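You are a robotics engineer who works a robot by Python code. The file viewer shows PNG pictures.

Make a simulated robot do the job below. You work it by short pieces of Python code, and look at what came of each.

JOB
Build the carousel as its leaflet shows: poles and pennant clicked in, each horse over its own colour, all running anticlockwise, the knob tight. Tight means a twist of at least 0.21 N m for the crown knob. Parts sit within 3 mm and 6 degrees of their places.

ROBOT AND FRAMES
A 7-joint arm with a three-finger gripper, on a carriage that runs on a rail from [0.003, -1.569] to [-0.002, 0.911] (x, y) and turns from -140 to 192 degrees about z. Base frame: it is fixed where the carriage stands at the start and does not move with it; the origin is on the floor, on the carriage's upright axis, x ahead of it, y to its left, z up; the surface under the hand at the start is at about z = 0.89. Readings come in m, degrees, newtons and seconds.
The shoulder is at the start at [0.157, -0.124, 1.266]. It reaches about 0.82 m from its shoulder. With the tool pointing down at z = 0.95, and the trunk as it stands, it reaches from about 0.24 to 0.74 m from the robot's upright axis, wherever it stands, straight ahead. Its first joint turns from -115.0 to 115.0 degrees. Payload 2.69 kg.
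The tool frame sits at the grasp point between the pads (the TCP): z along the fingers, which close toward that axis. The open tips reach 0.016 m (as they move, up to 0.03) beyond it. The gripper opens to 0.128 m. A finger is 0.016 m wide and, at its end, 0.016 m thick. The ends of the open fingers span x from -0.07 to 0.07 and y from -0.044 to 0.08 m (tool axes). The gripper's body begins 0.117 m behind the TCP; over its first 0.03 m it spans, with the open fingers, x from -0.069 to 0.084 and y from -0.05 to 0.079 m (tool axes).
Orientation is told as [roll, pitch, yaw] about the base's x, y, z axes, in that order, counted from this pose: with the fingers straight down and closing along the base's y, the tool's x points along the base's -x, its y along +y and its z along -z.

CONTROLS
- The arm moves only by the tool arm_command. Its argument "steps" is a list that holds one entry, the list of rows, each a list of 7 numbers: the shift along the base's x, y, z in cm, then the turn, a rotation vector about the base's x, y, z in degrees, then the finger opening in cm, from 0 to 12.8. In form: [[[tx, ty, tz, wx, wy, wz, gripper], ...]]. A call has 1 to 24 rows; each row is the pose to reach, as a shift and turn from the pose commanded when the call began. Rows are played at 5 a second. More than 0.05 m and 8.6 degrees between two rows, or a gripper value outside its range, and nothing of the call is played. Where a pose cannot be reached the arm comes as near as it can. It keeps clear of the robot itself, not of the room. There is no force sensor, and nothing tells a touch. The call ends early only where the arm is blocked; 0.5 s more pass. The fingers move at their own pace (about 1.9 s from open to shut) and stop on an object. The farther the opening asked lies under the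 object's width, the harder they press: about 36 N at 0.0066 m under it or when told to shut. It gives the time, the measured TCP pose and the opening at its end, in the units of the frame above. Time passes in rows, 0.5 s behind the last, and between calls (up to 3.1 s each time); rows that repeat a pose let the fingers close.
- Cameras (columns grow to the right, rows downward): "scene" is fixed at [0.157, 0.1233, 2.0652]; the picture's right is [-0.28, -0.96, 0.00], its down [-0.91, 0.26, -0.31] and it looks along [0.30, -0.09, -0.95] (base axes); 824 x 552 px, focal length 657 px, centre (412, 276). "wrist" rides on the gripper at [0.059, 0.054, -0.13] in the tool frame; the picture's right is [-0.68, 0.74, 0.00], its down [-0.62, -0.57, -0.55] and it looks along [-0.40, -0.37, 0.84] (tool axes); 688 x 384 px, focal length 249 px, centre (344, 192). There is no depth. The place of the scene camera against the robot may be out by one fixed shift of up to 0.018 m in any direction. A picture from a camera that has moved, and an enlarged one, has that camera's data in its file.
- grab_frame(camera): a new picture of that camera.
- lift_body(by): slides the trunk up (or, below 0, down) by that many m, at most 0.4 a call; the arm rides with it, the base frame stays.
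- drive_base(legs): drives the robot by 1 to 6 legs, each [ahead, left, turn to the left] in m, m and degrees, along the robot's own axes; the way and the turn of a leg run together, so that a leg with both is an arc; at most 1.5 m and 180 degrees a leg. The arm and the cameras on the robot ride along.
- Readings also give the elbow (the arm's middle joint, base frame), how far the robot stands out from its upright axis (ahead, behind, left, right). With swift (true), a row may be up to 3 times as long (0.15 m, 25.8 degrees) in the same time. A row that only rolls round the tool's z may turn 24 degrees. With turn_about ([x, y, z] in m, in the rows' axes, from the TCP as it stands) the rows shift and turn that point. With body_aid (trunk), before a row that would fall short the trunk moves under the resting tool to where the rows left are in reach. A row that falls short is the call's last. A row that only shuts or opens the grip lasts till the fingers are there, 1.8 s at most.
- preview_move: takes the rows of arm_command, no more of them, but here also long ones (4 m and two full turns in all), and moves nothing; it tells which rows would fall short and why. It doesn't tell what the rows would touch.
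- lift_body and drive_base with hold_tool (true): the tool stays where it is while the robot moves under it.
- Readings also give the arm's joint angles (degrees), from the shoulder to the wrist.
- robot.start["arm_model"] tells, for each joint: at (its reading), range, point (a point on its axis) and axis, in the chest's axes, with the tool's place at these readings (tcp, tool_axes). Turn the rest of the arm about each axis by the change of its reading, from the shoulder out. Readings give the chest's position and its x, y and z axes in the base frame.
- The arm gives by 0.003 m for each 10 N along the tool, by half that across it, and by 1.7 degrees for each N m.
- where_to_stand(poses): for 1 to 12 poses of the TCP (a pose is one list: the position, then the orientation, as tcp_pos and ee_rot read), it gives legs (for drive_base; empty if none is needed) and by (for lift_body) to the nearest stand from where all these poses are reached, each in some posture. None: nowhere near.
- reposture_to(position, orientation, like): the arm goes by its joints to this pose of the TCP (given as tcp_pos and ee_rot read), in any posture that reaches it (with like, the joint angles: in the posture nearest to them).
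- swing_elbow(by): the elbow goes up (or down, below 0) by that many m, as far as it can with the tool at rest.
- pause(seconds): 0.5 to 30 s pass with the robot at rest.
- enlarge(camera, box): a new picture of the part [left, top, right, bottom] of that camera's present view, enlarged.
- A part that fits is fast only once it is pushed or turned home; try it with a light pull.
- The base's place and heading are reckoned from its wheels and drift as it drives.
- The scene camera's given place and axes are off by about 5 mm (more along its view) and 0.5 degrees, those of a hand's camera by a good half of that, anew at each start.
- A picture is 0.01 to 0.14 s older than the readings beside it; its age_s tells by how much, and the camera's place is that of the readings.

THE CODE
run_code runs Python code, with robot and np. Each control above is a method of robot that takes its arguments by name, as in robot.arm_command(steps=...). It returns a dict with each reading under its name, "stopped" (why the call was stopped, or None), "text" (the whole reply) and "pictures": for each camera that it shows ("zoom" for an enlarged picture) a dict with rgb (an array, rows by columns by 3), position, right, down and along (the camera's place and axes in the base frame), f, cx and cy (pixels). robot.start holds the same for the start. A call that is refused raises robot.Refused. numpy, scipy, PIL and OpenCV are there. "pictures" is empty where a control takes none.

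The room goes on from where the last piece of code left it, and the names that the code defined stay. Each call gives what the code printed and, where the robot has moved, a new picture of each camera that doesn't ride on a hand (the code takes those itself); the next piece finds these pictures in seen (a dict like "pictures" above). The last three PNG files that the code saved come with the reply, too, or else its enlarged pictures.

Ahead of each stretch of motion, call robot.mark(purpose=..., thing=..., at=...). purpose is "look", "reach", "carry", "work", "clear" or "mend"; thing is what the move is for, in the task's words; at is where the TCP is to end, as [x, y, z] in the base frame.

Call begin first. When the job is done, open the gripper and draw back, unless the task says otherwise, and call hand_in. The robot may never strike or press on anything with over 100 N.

Request:
begin()

```text
The code runs in /workdir/runs/start0.
time_s: 0.0
tcp_pos: [0.4887, -0.3223, 1.2735]
ee_rot: [0.0, -0.1, -0.1]
grip_width: 0.1281
joint angles: [52.0, -21.1, 24.7, 68.7, -32.9, 104.8, -63.7]
elbow: [0.2873, -0.2006, 1.536]
trunk travel left (down, up): [-0.903, 0.087]
robot x, y, heading: [-0.0044, 0.0013, -0.2]
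stands out: [0.569, 0.218, 1.122, 1.779]
chest position: [0.0001, -0.0008, 1.2851]
chest axes: [[1.0, 0.0, 0.0], [0.0, 1.0, 0.0], [0.0, 0.0, 1.0]]
at 0 s; pictures: scene
```

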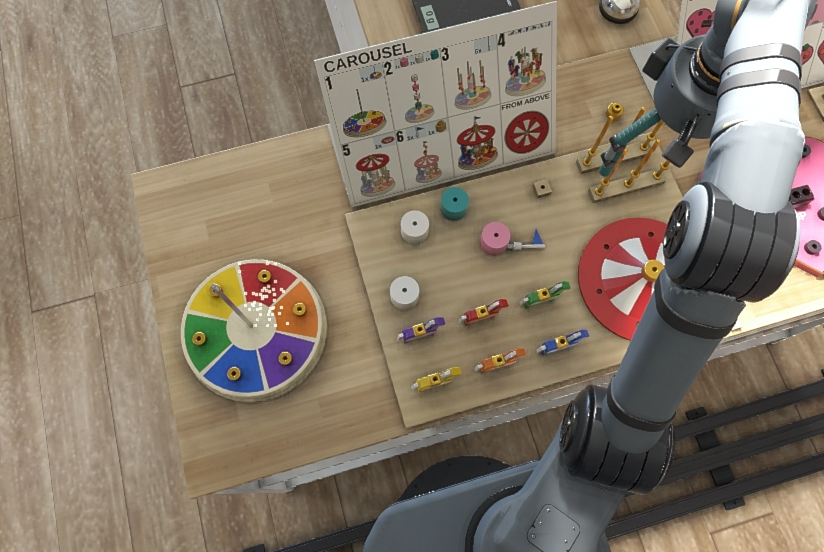

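```python
import pprint
s=robot.start
print({k:v for k,v in s.items() if k not in('pictures','text')})
print(s['text'])
for k,p in s['pictures'].items(): print(k,{a:b for a,b in p.items() if a!='rgb'})
from PIL import Image
def sv(r,name,cam='zoom'):
    Image.fromarray(r['pictures'][cam]['rgb']).save(name); return r['pictures'][cam]
z1=sv(robot.enlarge(camera='scene',box=[310,0,570,210]),'a.png')
z2=sv(robot.enlarge(camera='scene',box=[315,40,455,140]),'b.png')
z3=sv(robot.enlarge(camera='scene',box=[435,10,575,110]),'c.png')
print(z1['rgb'].shape,{a:b for a,b in z1.items() if a!='rgb'})
```

```text
{'stopped': None, 'time_s': 0.0, 'tcp_pos': [0.4887, -0.3223, 1.2735], 'ee_rot': [0.0, -0.1, -0.1], 'grip_width': 0.1281, 'joint angles': [52.0, -21.1, 24.7, 68.7, -32.9, 104.8, -63.7], 'elbow': [0.2873, -0.2006, 1.536], 'trunk travel left (down, up)': [-0.903, 0.087], 'robot x, y, heading': [-0.0044, 0.0013, -0.2], 'stands out': [0.569, 0.218, 1.122, 1.779], 'chest position': [0.0001, -0.0008, 1.2851], 'chest axes': [[1.0, 0.0, 0.0], [0.0, 1.0, 0.0], [0.0, 0.0, 1.0]], 'arm_model': {'at': [51.95, -21.13, 24.65, 68.68, -32.91, 104.77, -63.74], 'range': [[-112.0, 112.0], [-135.0, 135.0], [-18.0, 155.0], [2.0, 147.0], [-164.0, 164.0], [-164.0, 164.0], [-172.0, 172.0]], 'point': [[0.06, 0.0, -0.1], [0.1568, -0.1236, -0.02], [0.1568, -0.1236, 0.0], [0.2871, -0.2014, 0.2464], [0.3528, -0.2406, 0.2771], [0.4886, -0.3216, 0.2679], [0.4887, -0.3216, 0.1979]], 'axis': [[0.0, 0.0, -1.0], [0.0, 0.0, -1.0], [0.5123, 0.8588, 0.0], [0.5123, 0.8588, 0.0], [0.8574, -0.5114, -0.0581], [0.7778, 0.3825, -0.4988], [0.0014, 0.0007, -1.0]], 'slides': [False, False, False, False, False, False, False], 'tcp': [0.4891, -0.3214, -0.0121], 'tool_axes': [[-1.0, 0.0012, -0.0014], [0.0012, 1.0, 0.0007],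 [0.0014, 0.0007, -1.0]]}}
time_s: 0.0
tcp_pos: [0.4887, -0.3223, 1.2735]
ee_rot: [0.0, -0.1, -0.1]
grip_width: 0.1281
joint angles: [52.0, -21.1, 24.7, 68.7, -32.9, 104.8, -63.7]
elbow: [0.2873, -0.2006, 1.536]
trunk travel left (down, up): [-0.903, 0.087]
robot x, y, heading: [-0.0044, 0.0013, -0.2]
stands out: [0.569, 0.218, 1.122, 1.779]
chest position: [0.0001, -0.0008, 1.2851]
chest axes: [[1.0, 0.0, 0.0], [0.0, 1.0, 0.0], [0.0, 0.0, 1.0]]
scene {'position': array([0.157 , 0.1233, 2.0652]), 'right': array([-0.2771, -0.9608,  0.    ]), 'down': array([-0.913 ,  0.2633, -0.3117]), 'along': array([ 0.2995, -0.0864, -0.9502]), 'f': 656.6, 'cx': 412.0, 'cy': 276.0, 'age_s': 0.105}
wrist {'position': array([ 0.4292, -0.2669,  1.4042]), 'right': array([0.6773, 0.7357, 0.0008]), 'down': array([ 0.6146, -0.5663,  0.5492]), 'along': array([ 0.4045, -0.3714, -0.8358]), 'f': 249.1, 'cx': 344.0, 'cy': 192.0, 'age_s': 0.114}
(552, 824, 3) {'position': array([0.157 , 0.1233, 2.0652]), 'right': array([-0.2771, -0.9608,  0.    ]), 'down': array([-0.913 ,  0.2633, -0.3117]), 'along': array([ 0.2995, -0.0864, -0.9502]), 'f': 1725.8, 'cx': 338.4, 'cy': 725.5, 'age_s': 0.105}
at 0 s; pictures: a.png, b.png, c.png
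```

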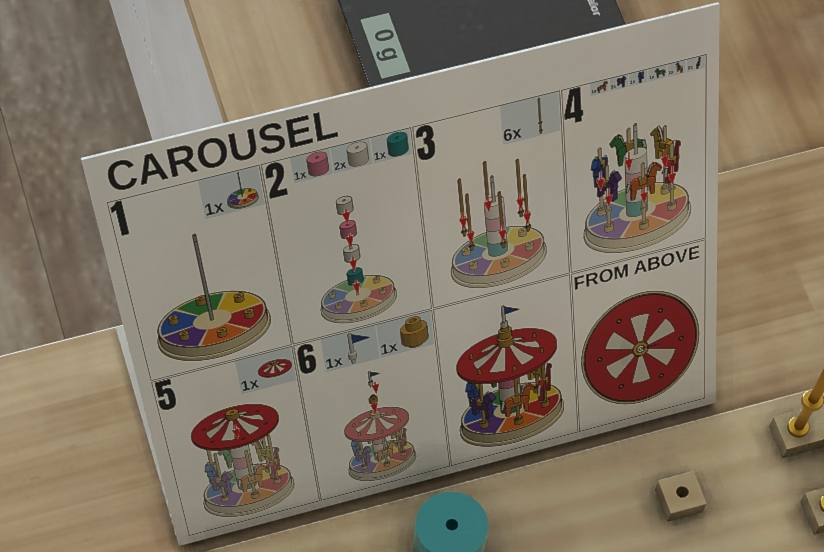

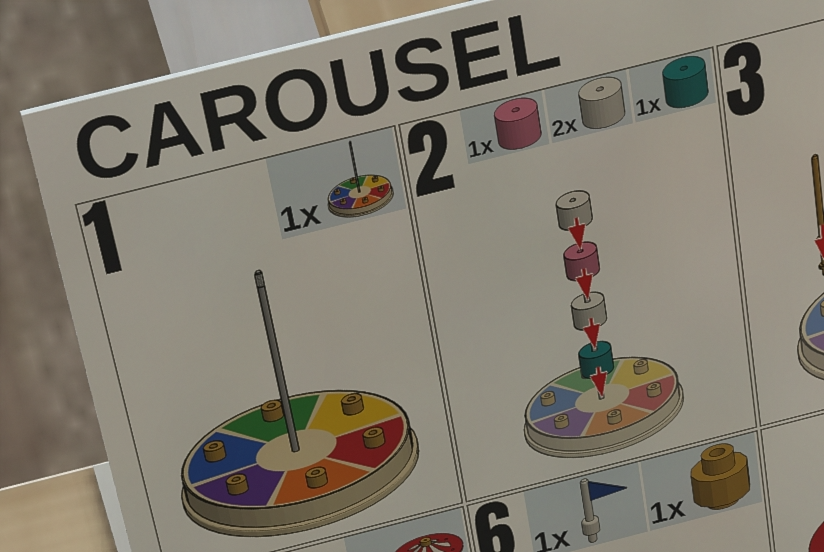

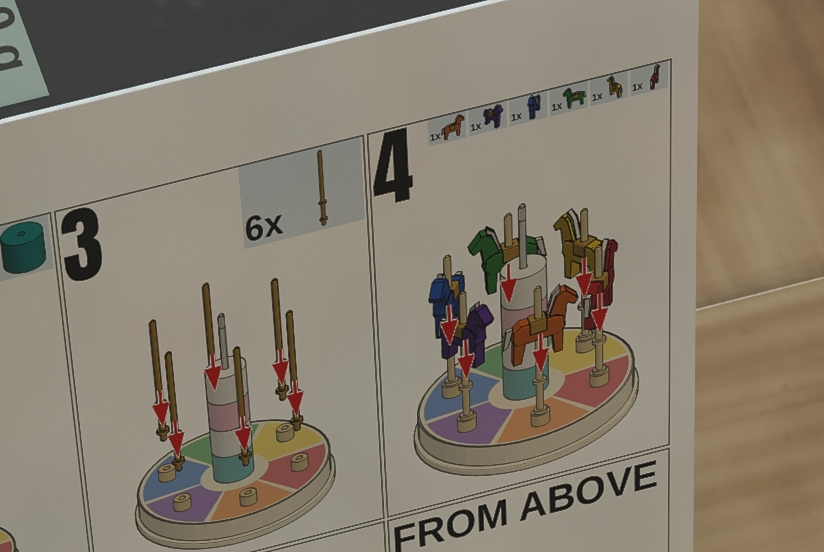

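```python
z1=sv(robot.enlarge(camera='scene',box=[345,120,455,205]),'a.png')
z2=sv(robot.enlarge(camera='scene',box=[440,90,560,180]),'b.png')
z3=sv(robot.enlarge(camera='scene',box=[170,245,340,410]),'c.png')
```

```text
at 0 s; pictures: a.png, b.png, c.png
```

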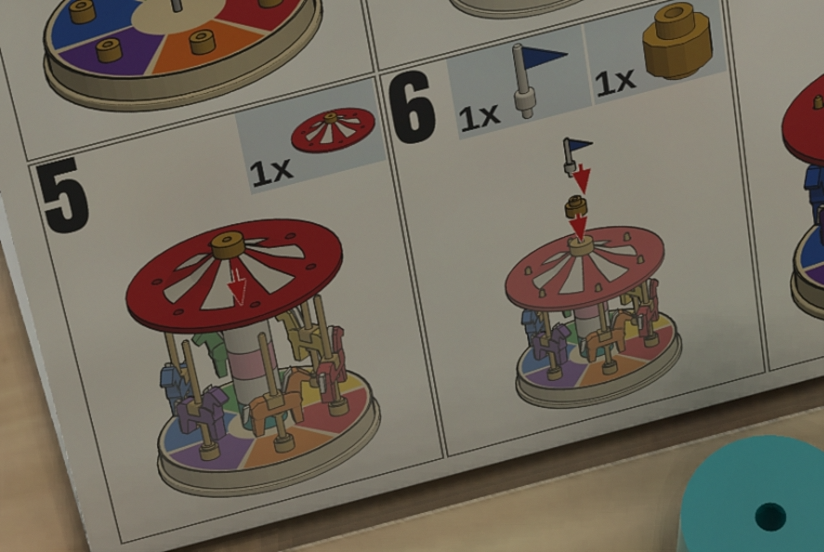

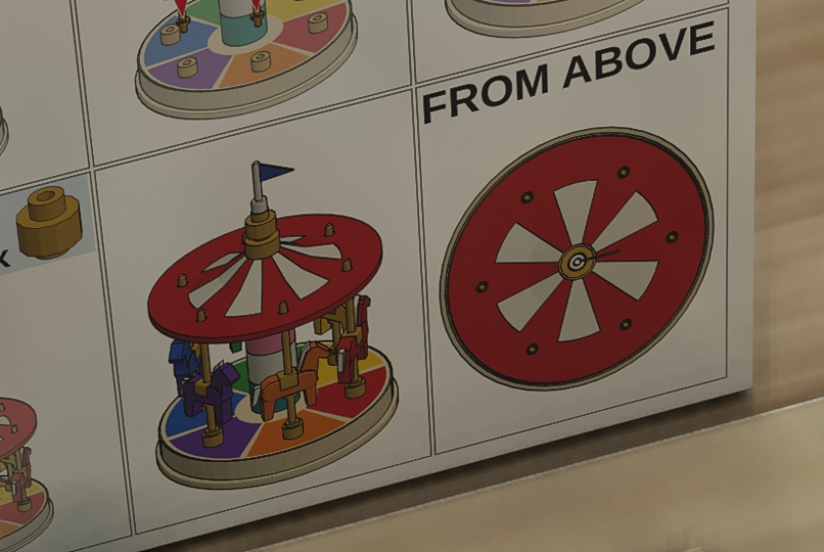

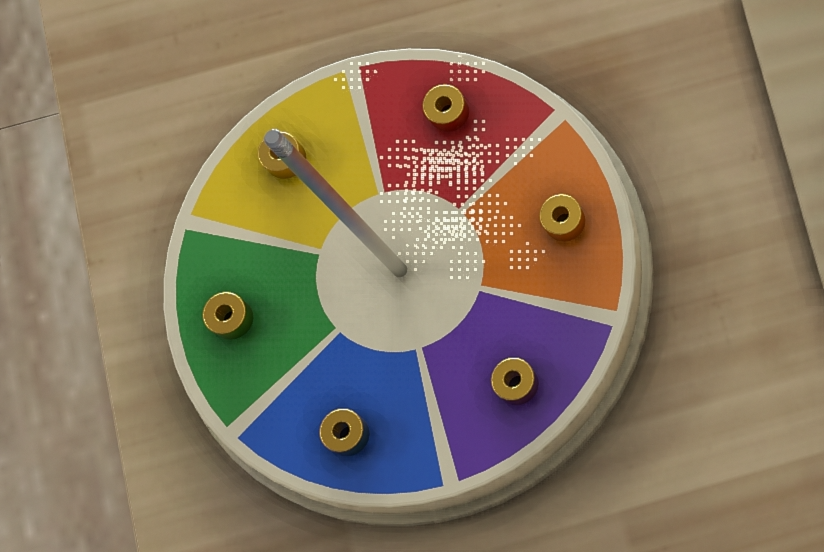

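```python
z1=sv(robot.enlarge(camera='scene',box=[380,170,600,310]),'a.png')
z2=sv(robot.enlarge(camera='scene',box=[560,85,700,210]),'b.png')
w=sv(robot.grab_frame(camera='wrist'),'c.png','wrist')
```

```text
at 0 s; pictures: a.png, b.png, c.png
```

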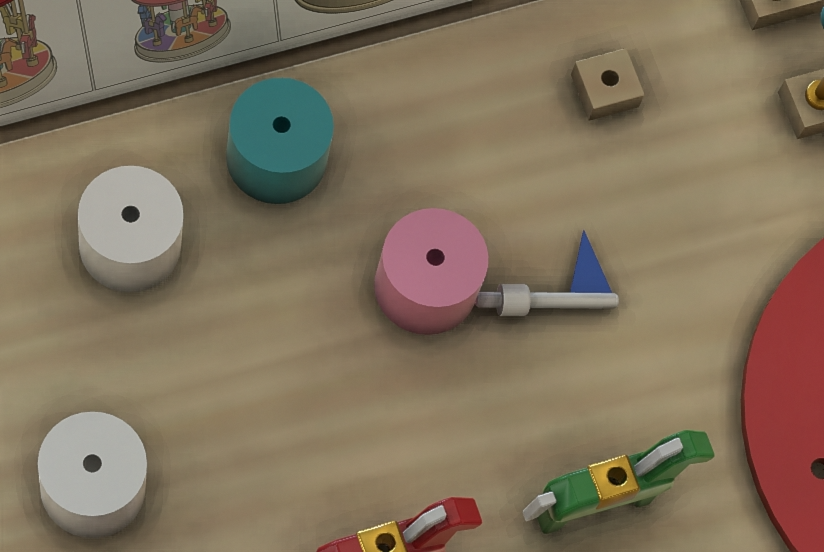

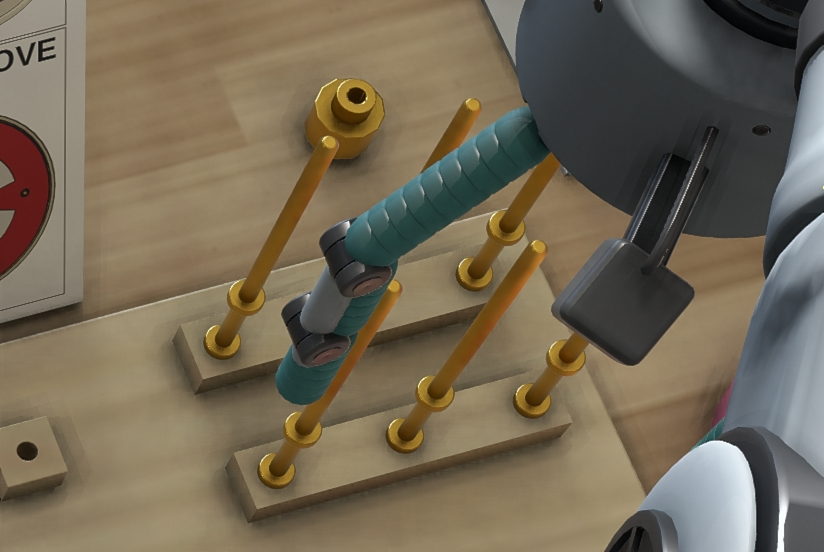

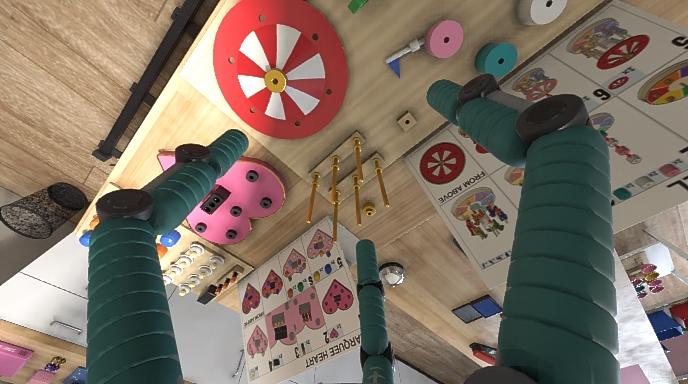

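```python
z1=sv(robot.enlarge(camera='scene',box=[390,270,600,410]),'a.png')
z2=sv(robot.enlarge(camera='scene',box=[570,205,720,345]),'b.png')
z3=sv(robot.enlarge(camera='scene',box=[470,210,560,270]),'c.png')
S0=robot.start['pictures']['scene']; W0=w
def ray(c,u,v):
    d=np.array(c['along'])+np.array(c['right'])*(u-c['cx'])/c['f']+np.array(c['down'])*(v-c['cy'])/c['f']
    return np.array(c['position']),d/np.linalg.norm(d)
def onz(c,u,v,z):
    p,d=ray(c,u,v); return p+d*(z-p[2])/d[2]
def proj(c,X):
    X=np.asarray(X,float)-c['position']
    a=X@np.array(c['along']); return np.stack([c['cx']+c['f']*(X@np.array(c['right']))/a, c['cy']+c['f']*(X@np.array(c['down']))/a],-1)
def tri(*obs):
    A=np.zeros((3,3));b=np.zeros(3)
    for c,u,v in obs:
        p,d=ray(c,u,v);M=np.eye(3)-np.outer(d,d);A+=M;b+=M@p
    X=np.linalg.solve(A,b)
    return X,[np.round(proj(c,X)-[u,v],1) for c,u,v in obs]
np.set_printoptions(precision=4,suppress=True,linewidth=150)
for n,a,b in [('pink',(496,235),(445,39)),('teal',(455,200),(497,61)),('white',(415,224),(549,4)),('block',(542.5,188),(407,121)),('roof',(654,270),(275,81)),('knob',(617,106),(369,211))]:
    print(n,tri((S0,*a),(W0,*b)))
print(onz(S0,252,325,0.92),onz(S0,405,292,.93),onz(S0,435,380,.93))
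```

```text
pink (array([ 0.5525, -0.154 ,  0.9215]), [array([-0.2, -0.4]), array([-0.4, -0.4])])
teal (array([ 0.6443, -0.1028,  0.9162]), [array([-0.1, -0.4]), array([-0.3, -0.3])])
white (array([ 0.6165, -0.0143,  0.9258]), [array([-0.4, -1.6]), array([-1.2, -1.6])])
block (array([ 0.6314, -0.2791,  0.8969]), [array([-0.3, -1.2]), array([-0.7, -1. ])])
roof (array([ 0.4042, -0.4094,  0.9264]), [array([0.1, 0. ]), array([ 0.2, -0.1])])
knob (array([ 0.7538, -0.4802,  0.9091]), [array([-0.3,  0.4]), array([-0. ,  0.3])])
[0.5086 0.3202 0.92  ] [0.4891 0.0406 0.93  ] [0.3219 0.0343 0.93  ]
at 0 s; pictures: a.png, b.png, c.png
```

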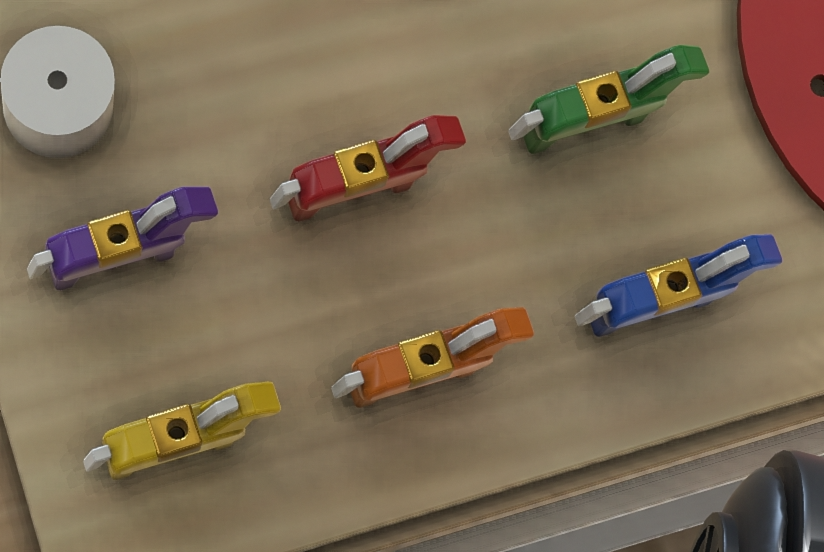

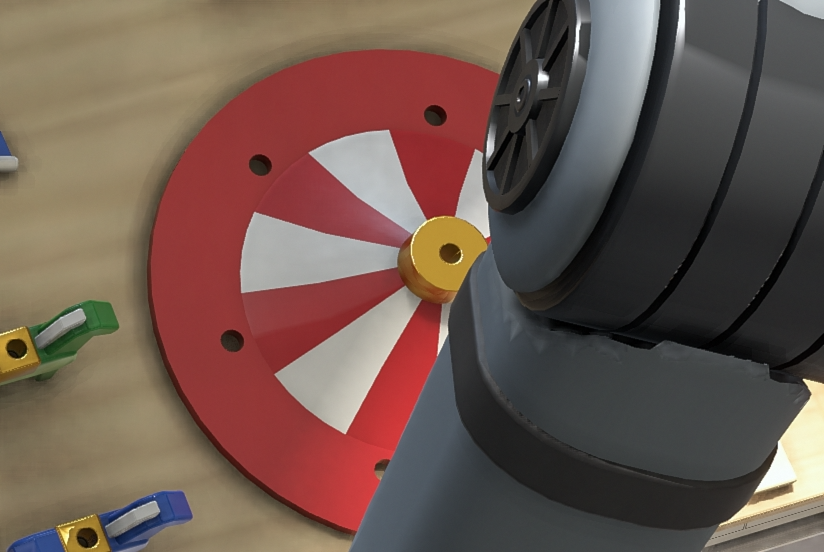

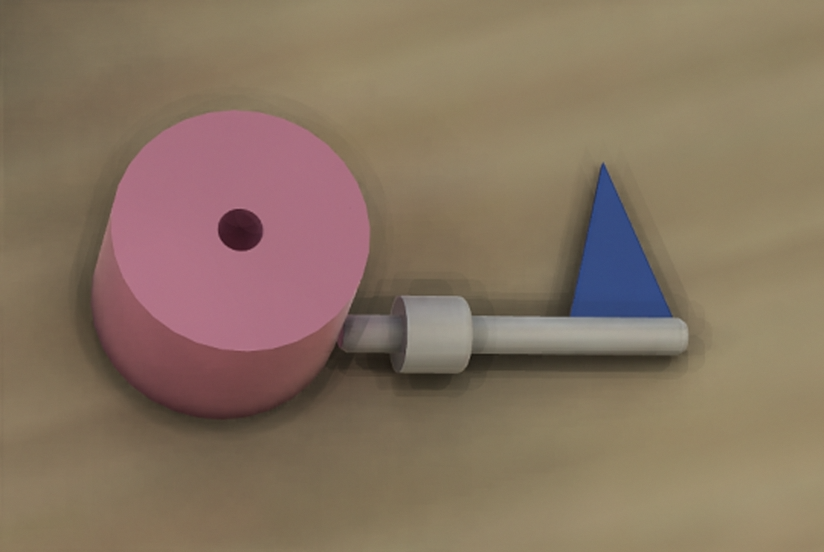

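```python
import time, cv2, pickle
from scipy.spatial.transform import Rotation as Rot
from scipy.optimize import least_squares
def mosaic(cam,k=3):
    W,H=(688,384) if cam=='wrist' else (824,552)
    base=robot.grab_frame(camera=cam); b=base['pictures'][cam]
    out=np.zeros((H*k,W*k,3),np.float32); wt=np.zeros((H*k,W*k,1),np.float32)
    F=b['f']*k; CX=b['cx']*k; CY=b['cy']*k
    for i in range(k):
        for j in range(k):
            box=[int(np.floor(W*j/k)),int(np.floor(H*i/k)),int(np.ceil(W*(j+1)/k)),int(np.ceil(H*(i+1)/k))]
            z=robot.enlarge(camera=cam,box=box)['pictures']['zoom']
            s=F/z['f']
            M=np.array([[s,0,CX-s*z['cx']+0.5*s-0.5],[0,s,CY-s*z['cy']+0.5*s-0.5]])
            im=cv2.warpAffine(z['rgb'].astype(np.float32),M,(W*k,H*k),flags=cv2.INTER_LINEAR)
            m=cv2.warpAffine(np.ones(z['rgb'].shape[:2],np.float32),M,(W*k,H*k),flags=cv2.INTER_LINEAR)[...,None]
            out+=im; wt+=m
    c=dict(b); c.update(rgb=np.clip(out/np.maximum(wt,1e-3),0,255).astype(np.uint8),f=F,cx=CX,cy=CY)
    c['read']={k_:v for k_,v in base.items() if k_ not in('pictures','text')}
    return c
t=time.time(); W0h=mosaic('wrist',3); print(time.time()-t); print(W0h['read'])
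t=time.time(); S0h=mosaic('scene',3); print(time.time()-t)
Image.fromarray(W0h['rgb']).save('a.png'); Image.fromarray(S0h['rgb']).save('b.png')
for P in [[0.644,-0.103,0.93],[0.51,0.32,1.17],[0.75,-0.48,0.92],[0.69,-0.5,1.03]]:
    r=robot.where_to_stand(poses=[P+[0,0,0]]); print(P,r['text'])
```

```text
8.26328992843628
{'stopped': None, 'taken': ''}
10.905962944030762
[0.644, -0.103, 0.93] legs: [[0.0, 0.0, 15.0]]
by: 0.0
[0.51, 0.32, 1.17] legs: [[-0.0006, 0.3019, 0.0]]
by: 0.0
[0.75, -0.48, 0.92] legs: None
by: None
[0.69, -0.5, 1.03] legs: [[0.0007, -0.3731, 0.0], [0.0, 0.0, 15.0]]
by: 0.0
at 0 s; pictures: scene
```

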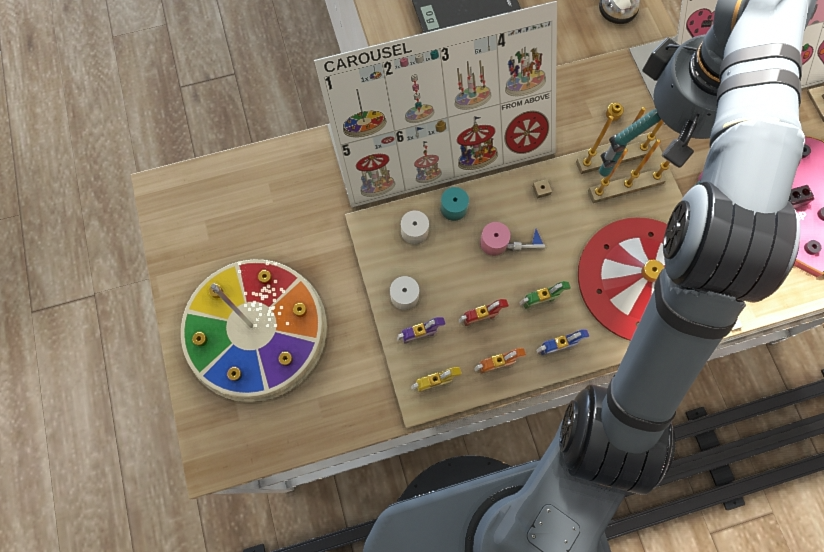

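View /workdir/runs/start0/a.png

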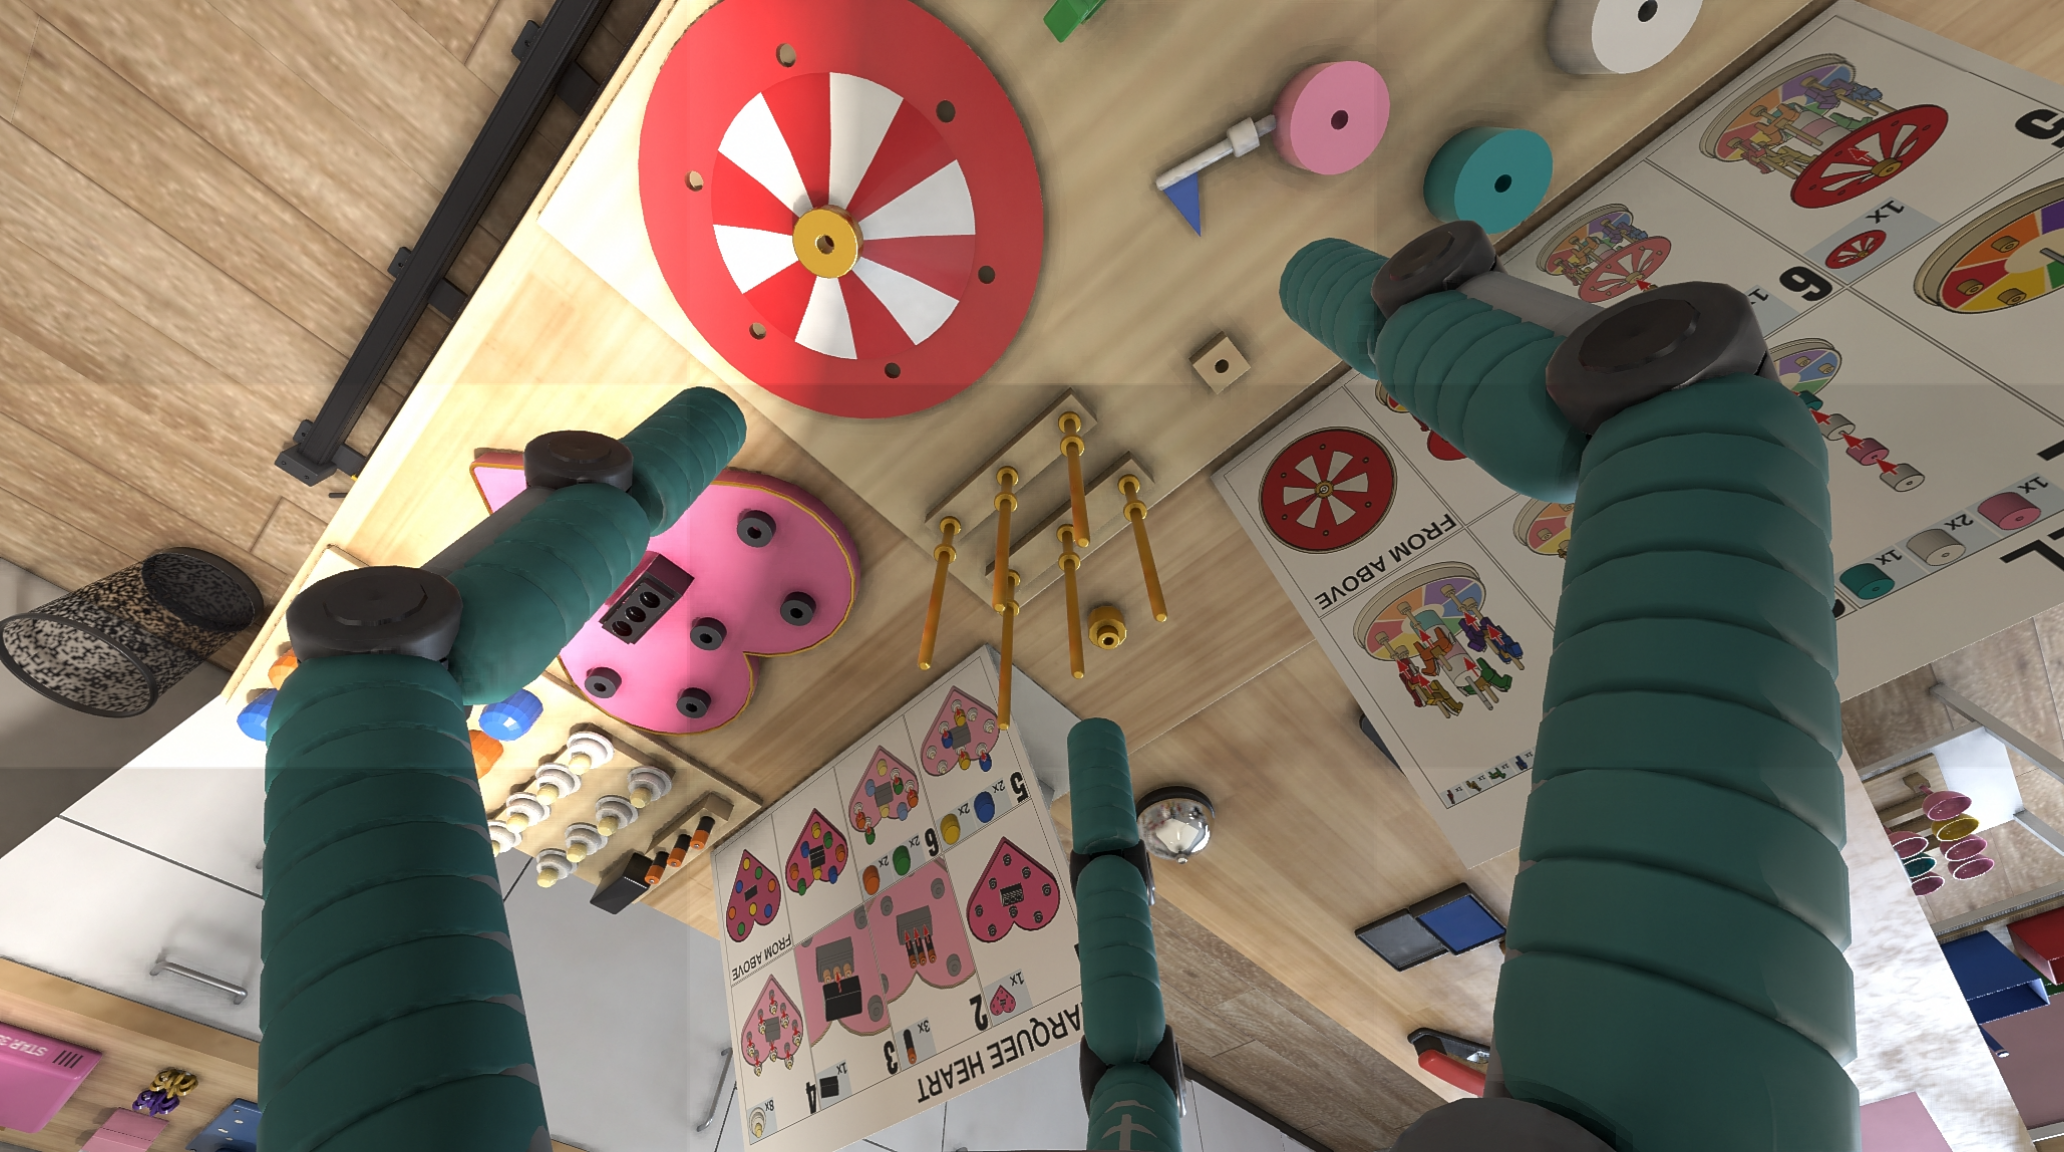

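View /workdir/runs/start0/b.png

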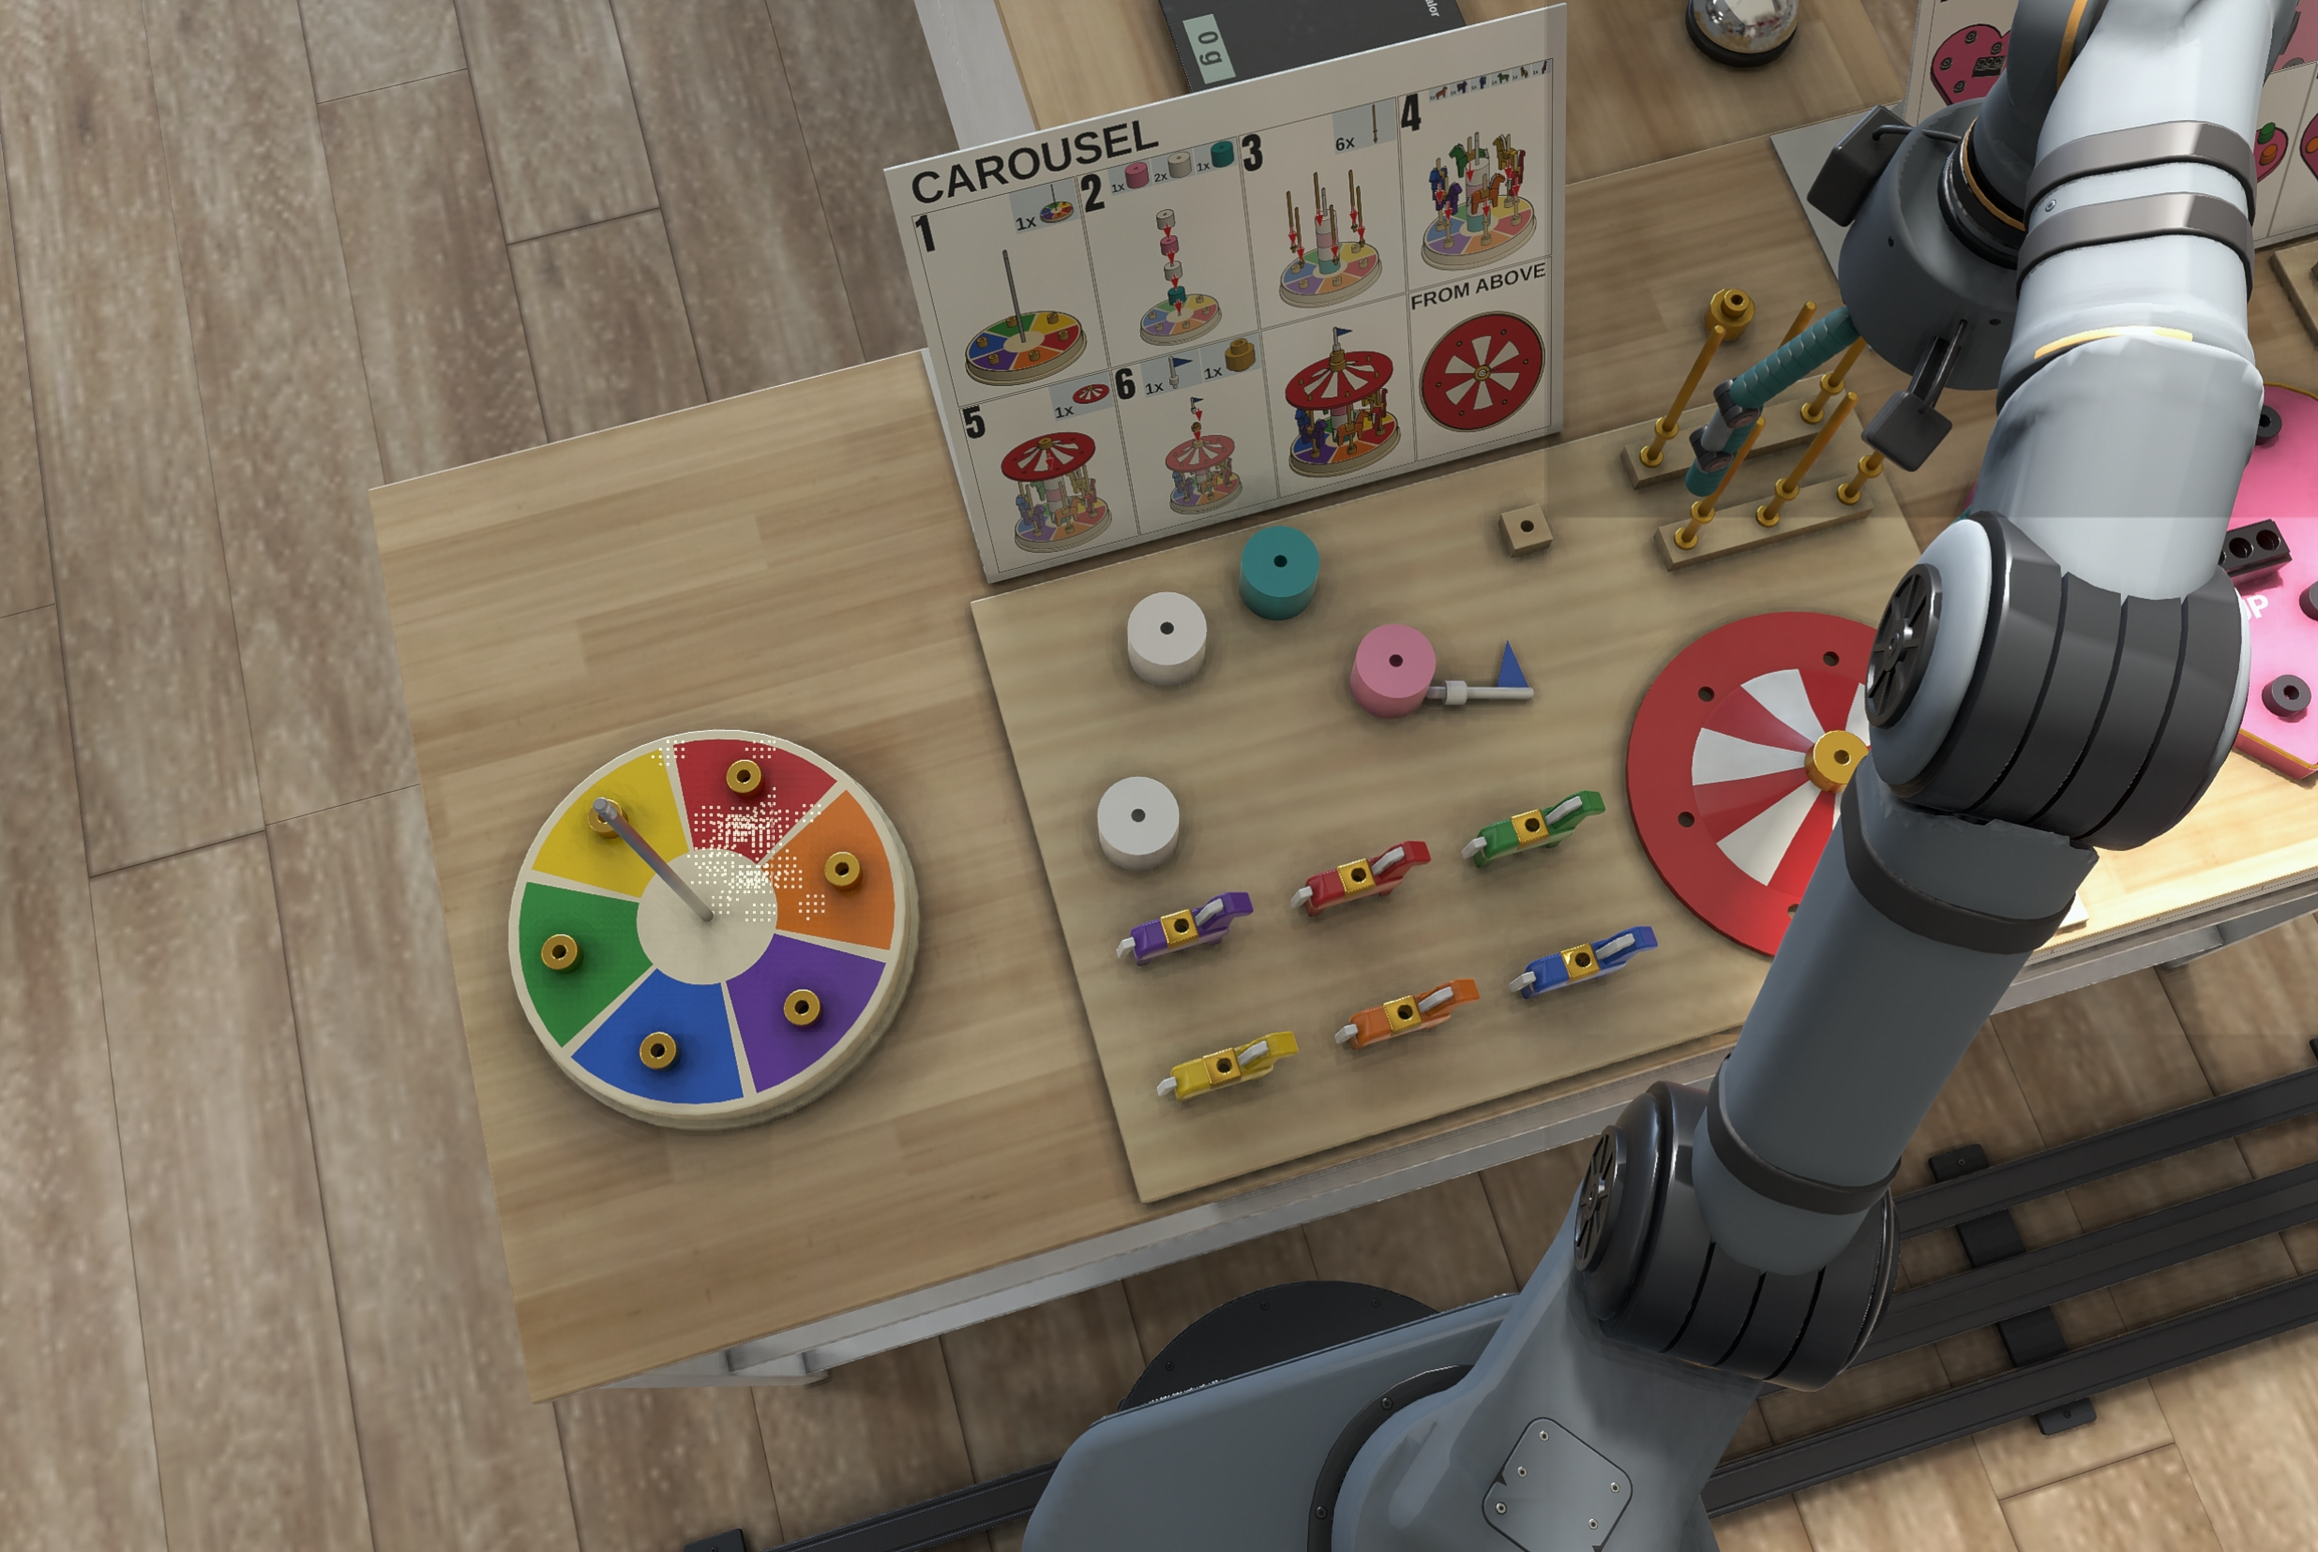

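```python
AM=robot.start['arm_model']
R0=np.diag([-1.,1.,-1.])
def eeR(e): return Rot.from_euler('xyz',e,degrees=True).as_matrix()@R0
def Ree(R): return Rot.from_matrix(R@R0.T).as_euler('xyz',degrees=True)
def fk(q,allp=False):
    R=np.eye(3);t=np.zeros(3);pts=[];ax=[]
    for i in range(7):
        a=np.array(AM['axis'][i]);p=np.array(AM['point'][i])
        pts.append(R@p+t);ax.append(R@a)
        Ri=Rot.from_rotvec(a/np.linalg.norm(a)*np.radians(q[i]-AM['at'][i])).as_matrix()
        t=R@(p-Ri@p)+t;R=R@Ri
    P=R@np.array(AM['tcp'])+t; Rt=R@np.array(AM['tool_axes']).T
    return (P,Rt,np.array(pts),np.array(ax)) if allp else (P,Rt)
cur=np.array(robot.start['tcp_pos'])
def pv(*rows):
    r=robot.preview_move(steps=[[list(map(float,x)) for x in rows]]); print(r['text']); return r
def row(P,rv=(0,0,0),g=8): return list((np.array(P)-cur)*100)+list(rv)+[g]
r=pv(row([0.644,-0.103,1.05]),row([0.644,-0.103,0.93]),row([0.6,-0.08,1.05]),row([0.51,0.32,1.19]),row([0.51,0.32,1.03]))
print(r.keys())
r=pv(row([0.644,-0.103,1.05]),row([0.51,0.32,1.19]),row([0.59,0.32,1.09]),row([0.56,0.38,1.09]),row([0.51,0.40,1.09]))
for n,a,b in [('TR',(1580.5*2472/2341,3*2472/2341),(1468,867)),('BR',(1576*2472/2341,436*2472/2341),(1214,474)),('BL',(998*2472/2341,588*2472/2341),(1838,2))]:
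    print(n,tri((S0h,*a),(W0h,*b)))
```

```text
every row is in reach
dict_keys(['stopped', 'text', 'every row is in reach', 'pictures'])
every row is in reach
TR (array([ 0.849 , -0.3319,  1.1524]), [array([ 1.3, -1.3]), array([ 0.7, -1.7])])
BR (array([ 0.6985, -0.3305,  0.8931]), [array([ 0.1, -4.6]), array([-1.5, -3.7])])
BL (array([0.7036, 0.0905, 0.8795]), [array([-0.5, -3.2]), array([-2.1, -3.2])])
at 0 s; pictures: scene
```

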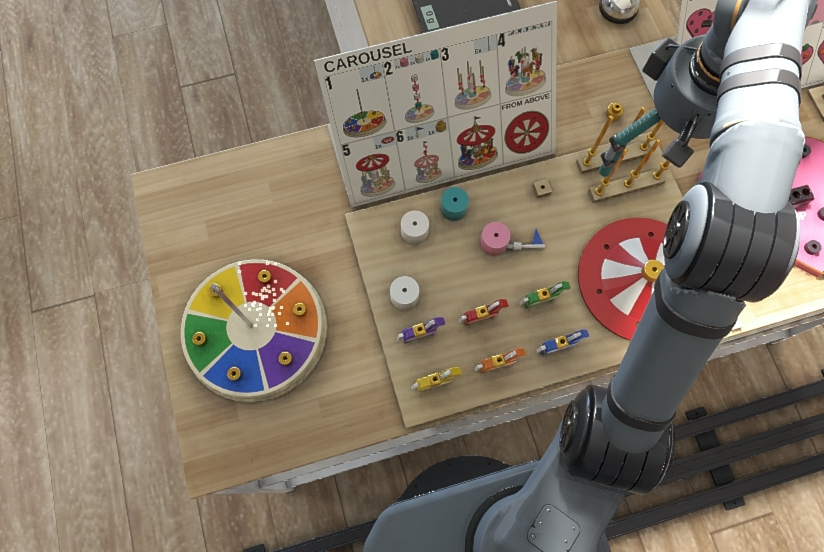

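```python
from scipy.spatial.transform import Slerp
class St: pass
st=St(); st.P=np.array([0.4890,-0.3222,1.2733]); st.R=eeR([0,-0.08,-0.07]); st.g=12.8; st.last=robot.start; st.log=[]
def yawR(y): return eeR([0,0,y])
def plan(wps,vmax=0.045,wmax=8.0,blend=0.05,acc=2.0,dec=3.0,P0=None,R0_=None,g0=None):
    """wps: list of (P,R or yaw or None,g or None). rounded polyline, eased in and out"""
    Ps=[st.P if P0 is None else np.array(P0)];Rs=[st.R if R0_ is None else R0_];gs=[st.g if g0 is None else g0]
    for P,R,g in wps:
        Ps.append(Ps[-1] if P is None else np.array(P,float)); Rs.append(Rs[-1] if R is None else (yawR(R) if np.isscalar(R) else R)); gs.append(gs[-1] if g is None else g)
    n=len(Ps)-1; Ps=np.array(Ps); sl=Slerp(np.arange(n+1),Rot.from_matrix(np.array(Rs)))
    L=np.linalg.norm(np.diff(Ps,axis=0),axis=1)
    u=np.linspace(0,n,400*n+1); X=np.stack([np.interp(u,np.arange(n+1),Ps[:,k]) for k in range(3)],1)
    for i in range(1,n):
        if L[i-1]<1e-6 or L[i]<1e-6: continue
        b=blend[i-1] if not np.isscalar(blend) else blend
        a=min(b/L[i-1],0.5 if i>1 else 0.9); c=min(b/L[i],0.5 if i<n-1 else 0.9)
        if b<=0: continue
        A=Ps[i]+(Ps[i-1]-Ps[i])*a; C=Ps[i]+(Ps[i+1]-Ps[i])*c
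        m=(u>i-a)&(u<i+c); uu=u[m]; t=np.where(uu<i,0.5*(uu-(i-a))/a,0.5+0.5*(uu-i)/c)[:,None]
        X[m]=(1-t)**2*A+2*t*(1-t)*Ps[i]+t**2*C
    RR=sl(u); dp=np.linalg.norm(np.diff(X,axis=0),axis=1); dr=np.degrees((RR[1:]*RR[:-1].inv()).magnitude())
    s=np.r_[0,np.cumsum(np.maximum(np.maximum(dp/vmax,dr/wmax),1e-9))]; S=s[-1]
    N=1
    while True:
        k=np.arange(N)+0.5; v=np.minimum(1,np.minimum(k/acc,(N-k)/dec))
        if v.sum()>=S: break
        N+=1
    ss=np.cumsum(v)/v.sum()*S; uu=np.clip(np.interp(ss,s,u),0,n); uu[-1]=n
    return [(np.array([np.interp(x,u,X[:,k]) for k in range(3)]),sl(x).as_matrix(),float(np.interp(x,np.arange(n+1),gs))) for x in uu]
def rows_of(path,P0=None,R0_=None):
    P0=st.P if P0 is None else P0; R0_=st.R if R0_ is None else R0_
    return [[round(float(x),4) for x in list((P-P0)*100)+list(Rot.from_matrix(R@R0_.T).as_rotvec(degrees=True))+[g]] for P,R,g in path]
def show(r):
    e=(np.array(r['tcp_pos'])-st.P)*1000; a=Rot.from_matrix(eeR(r['ee_rot'])@st.R.T).as_rotvec(degrees=True)
    print('t',r['time_s'],'tcp',r['tcp_pos'],r['ee_rot'],'w',r['grip_width'],'err mm',np.round(e,1),'deg',np.round(a,2),'q',r['joint angles'],'chest',r['chest position'],'STOP '+str(r['stopped']) if r['stopped'] else '')
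def play(path,check=True,**kw):
    if check and len(path)<=24:
        pr=robot.preview_move(steps=[rows_of(path)])
        if 'every row is in reach' not in pr['text']: print(pr['text']); raise RuntimeError('not in reach')
    for i in range(0,len(path),24):
        ch=path[i:i+24]; r=robot.arm_command(steps=[rows_of(ch)],**kw)
        st.P,st.R,st.g=ch[-1]; st.last=r; st.log.append((st.P.copy(),st.R.copy(),st.g,{k:v for k,v in r.items() if k!='pictures'})); show(r)
        if r['stopped']: print(r['text']); raise RuntimeError('stopped')
    return r
def go(*wps,**kw): return play(plan(list(wps),**kw))
VIEWS={}
def keep(name,c):
    c['cmd']=(st.P.copy(),st.R.copy(),st.g); c['read']={k:v for k,v in st.last.items() if k not in('pictures','text','arm_model')}; VIEWS[name]=c; return c
keep('W0',W0h); keep('S0',S0h)
robot.mark(purpose='reach',thing='teal drum',at=[0.644,-0.103,0.94])
r=go(([0.62,-0.125,1.13],-25,8.5),([0.642,-0.103,1.03],-30,8.0),blend=0.08)
print(r['text'])
W1=keep('W1',mosaic('wrist',3)); Image.fromarray(W1['rgb']).save('w.png')
```

```text
t 2.6 tcp [0.641, -0.1025, 1.0303] [0.2, 0.2, -30.1] w 0.0806 err mm [-1.   0.5  0.3] deg [ 0.27  0.07 -0.1 ] q [30.1, -26.9, 51.5, 79.5, -15.0, 57.1, 11.5] chest [-0.0, -0.001, 1.2851] 
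time_s: 2.6
tcp_pos: [0.641, -0.1025, 1.0303]
ee_rot: [0.2, 0.2, -30.1]
grip_width: 0.0806
joint angles: [30.1, -26.9, 51.5, 79.5, -15.0, 57.1, 11.5]
elbow: [0.4431, -0.0913, 1.4378]
joints allow a turn about the tool's z of: [160.0, -180.0]
trunk travel left (down, up): [-0.903, 0.087]
robot x, y, heading: [-0.0044, 0.0013, -0.2]
stands out: [0.712, 0.219, 1.122, 1.779]
chest position: [-0.0, -0.001, 1.2851]
chest axes: [[1.0, 0.0, 0.0001], [0.0, 1.0, 0.0002], [-0.0001, -0.0002, 1.0]]
at 3 s; pictures: scene
```

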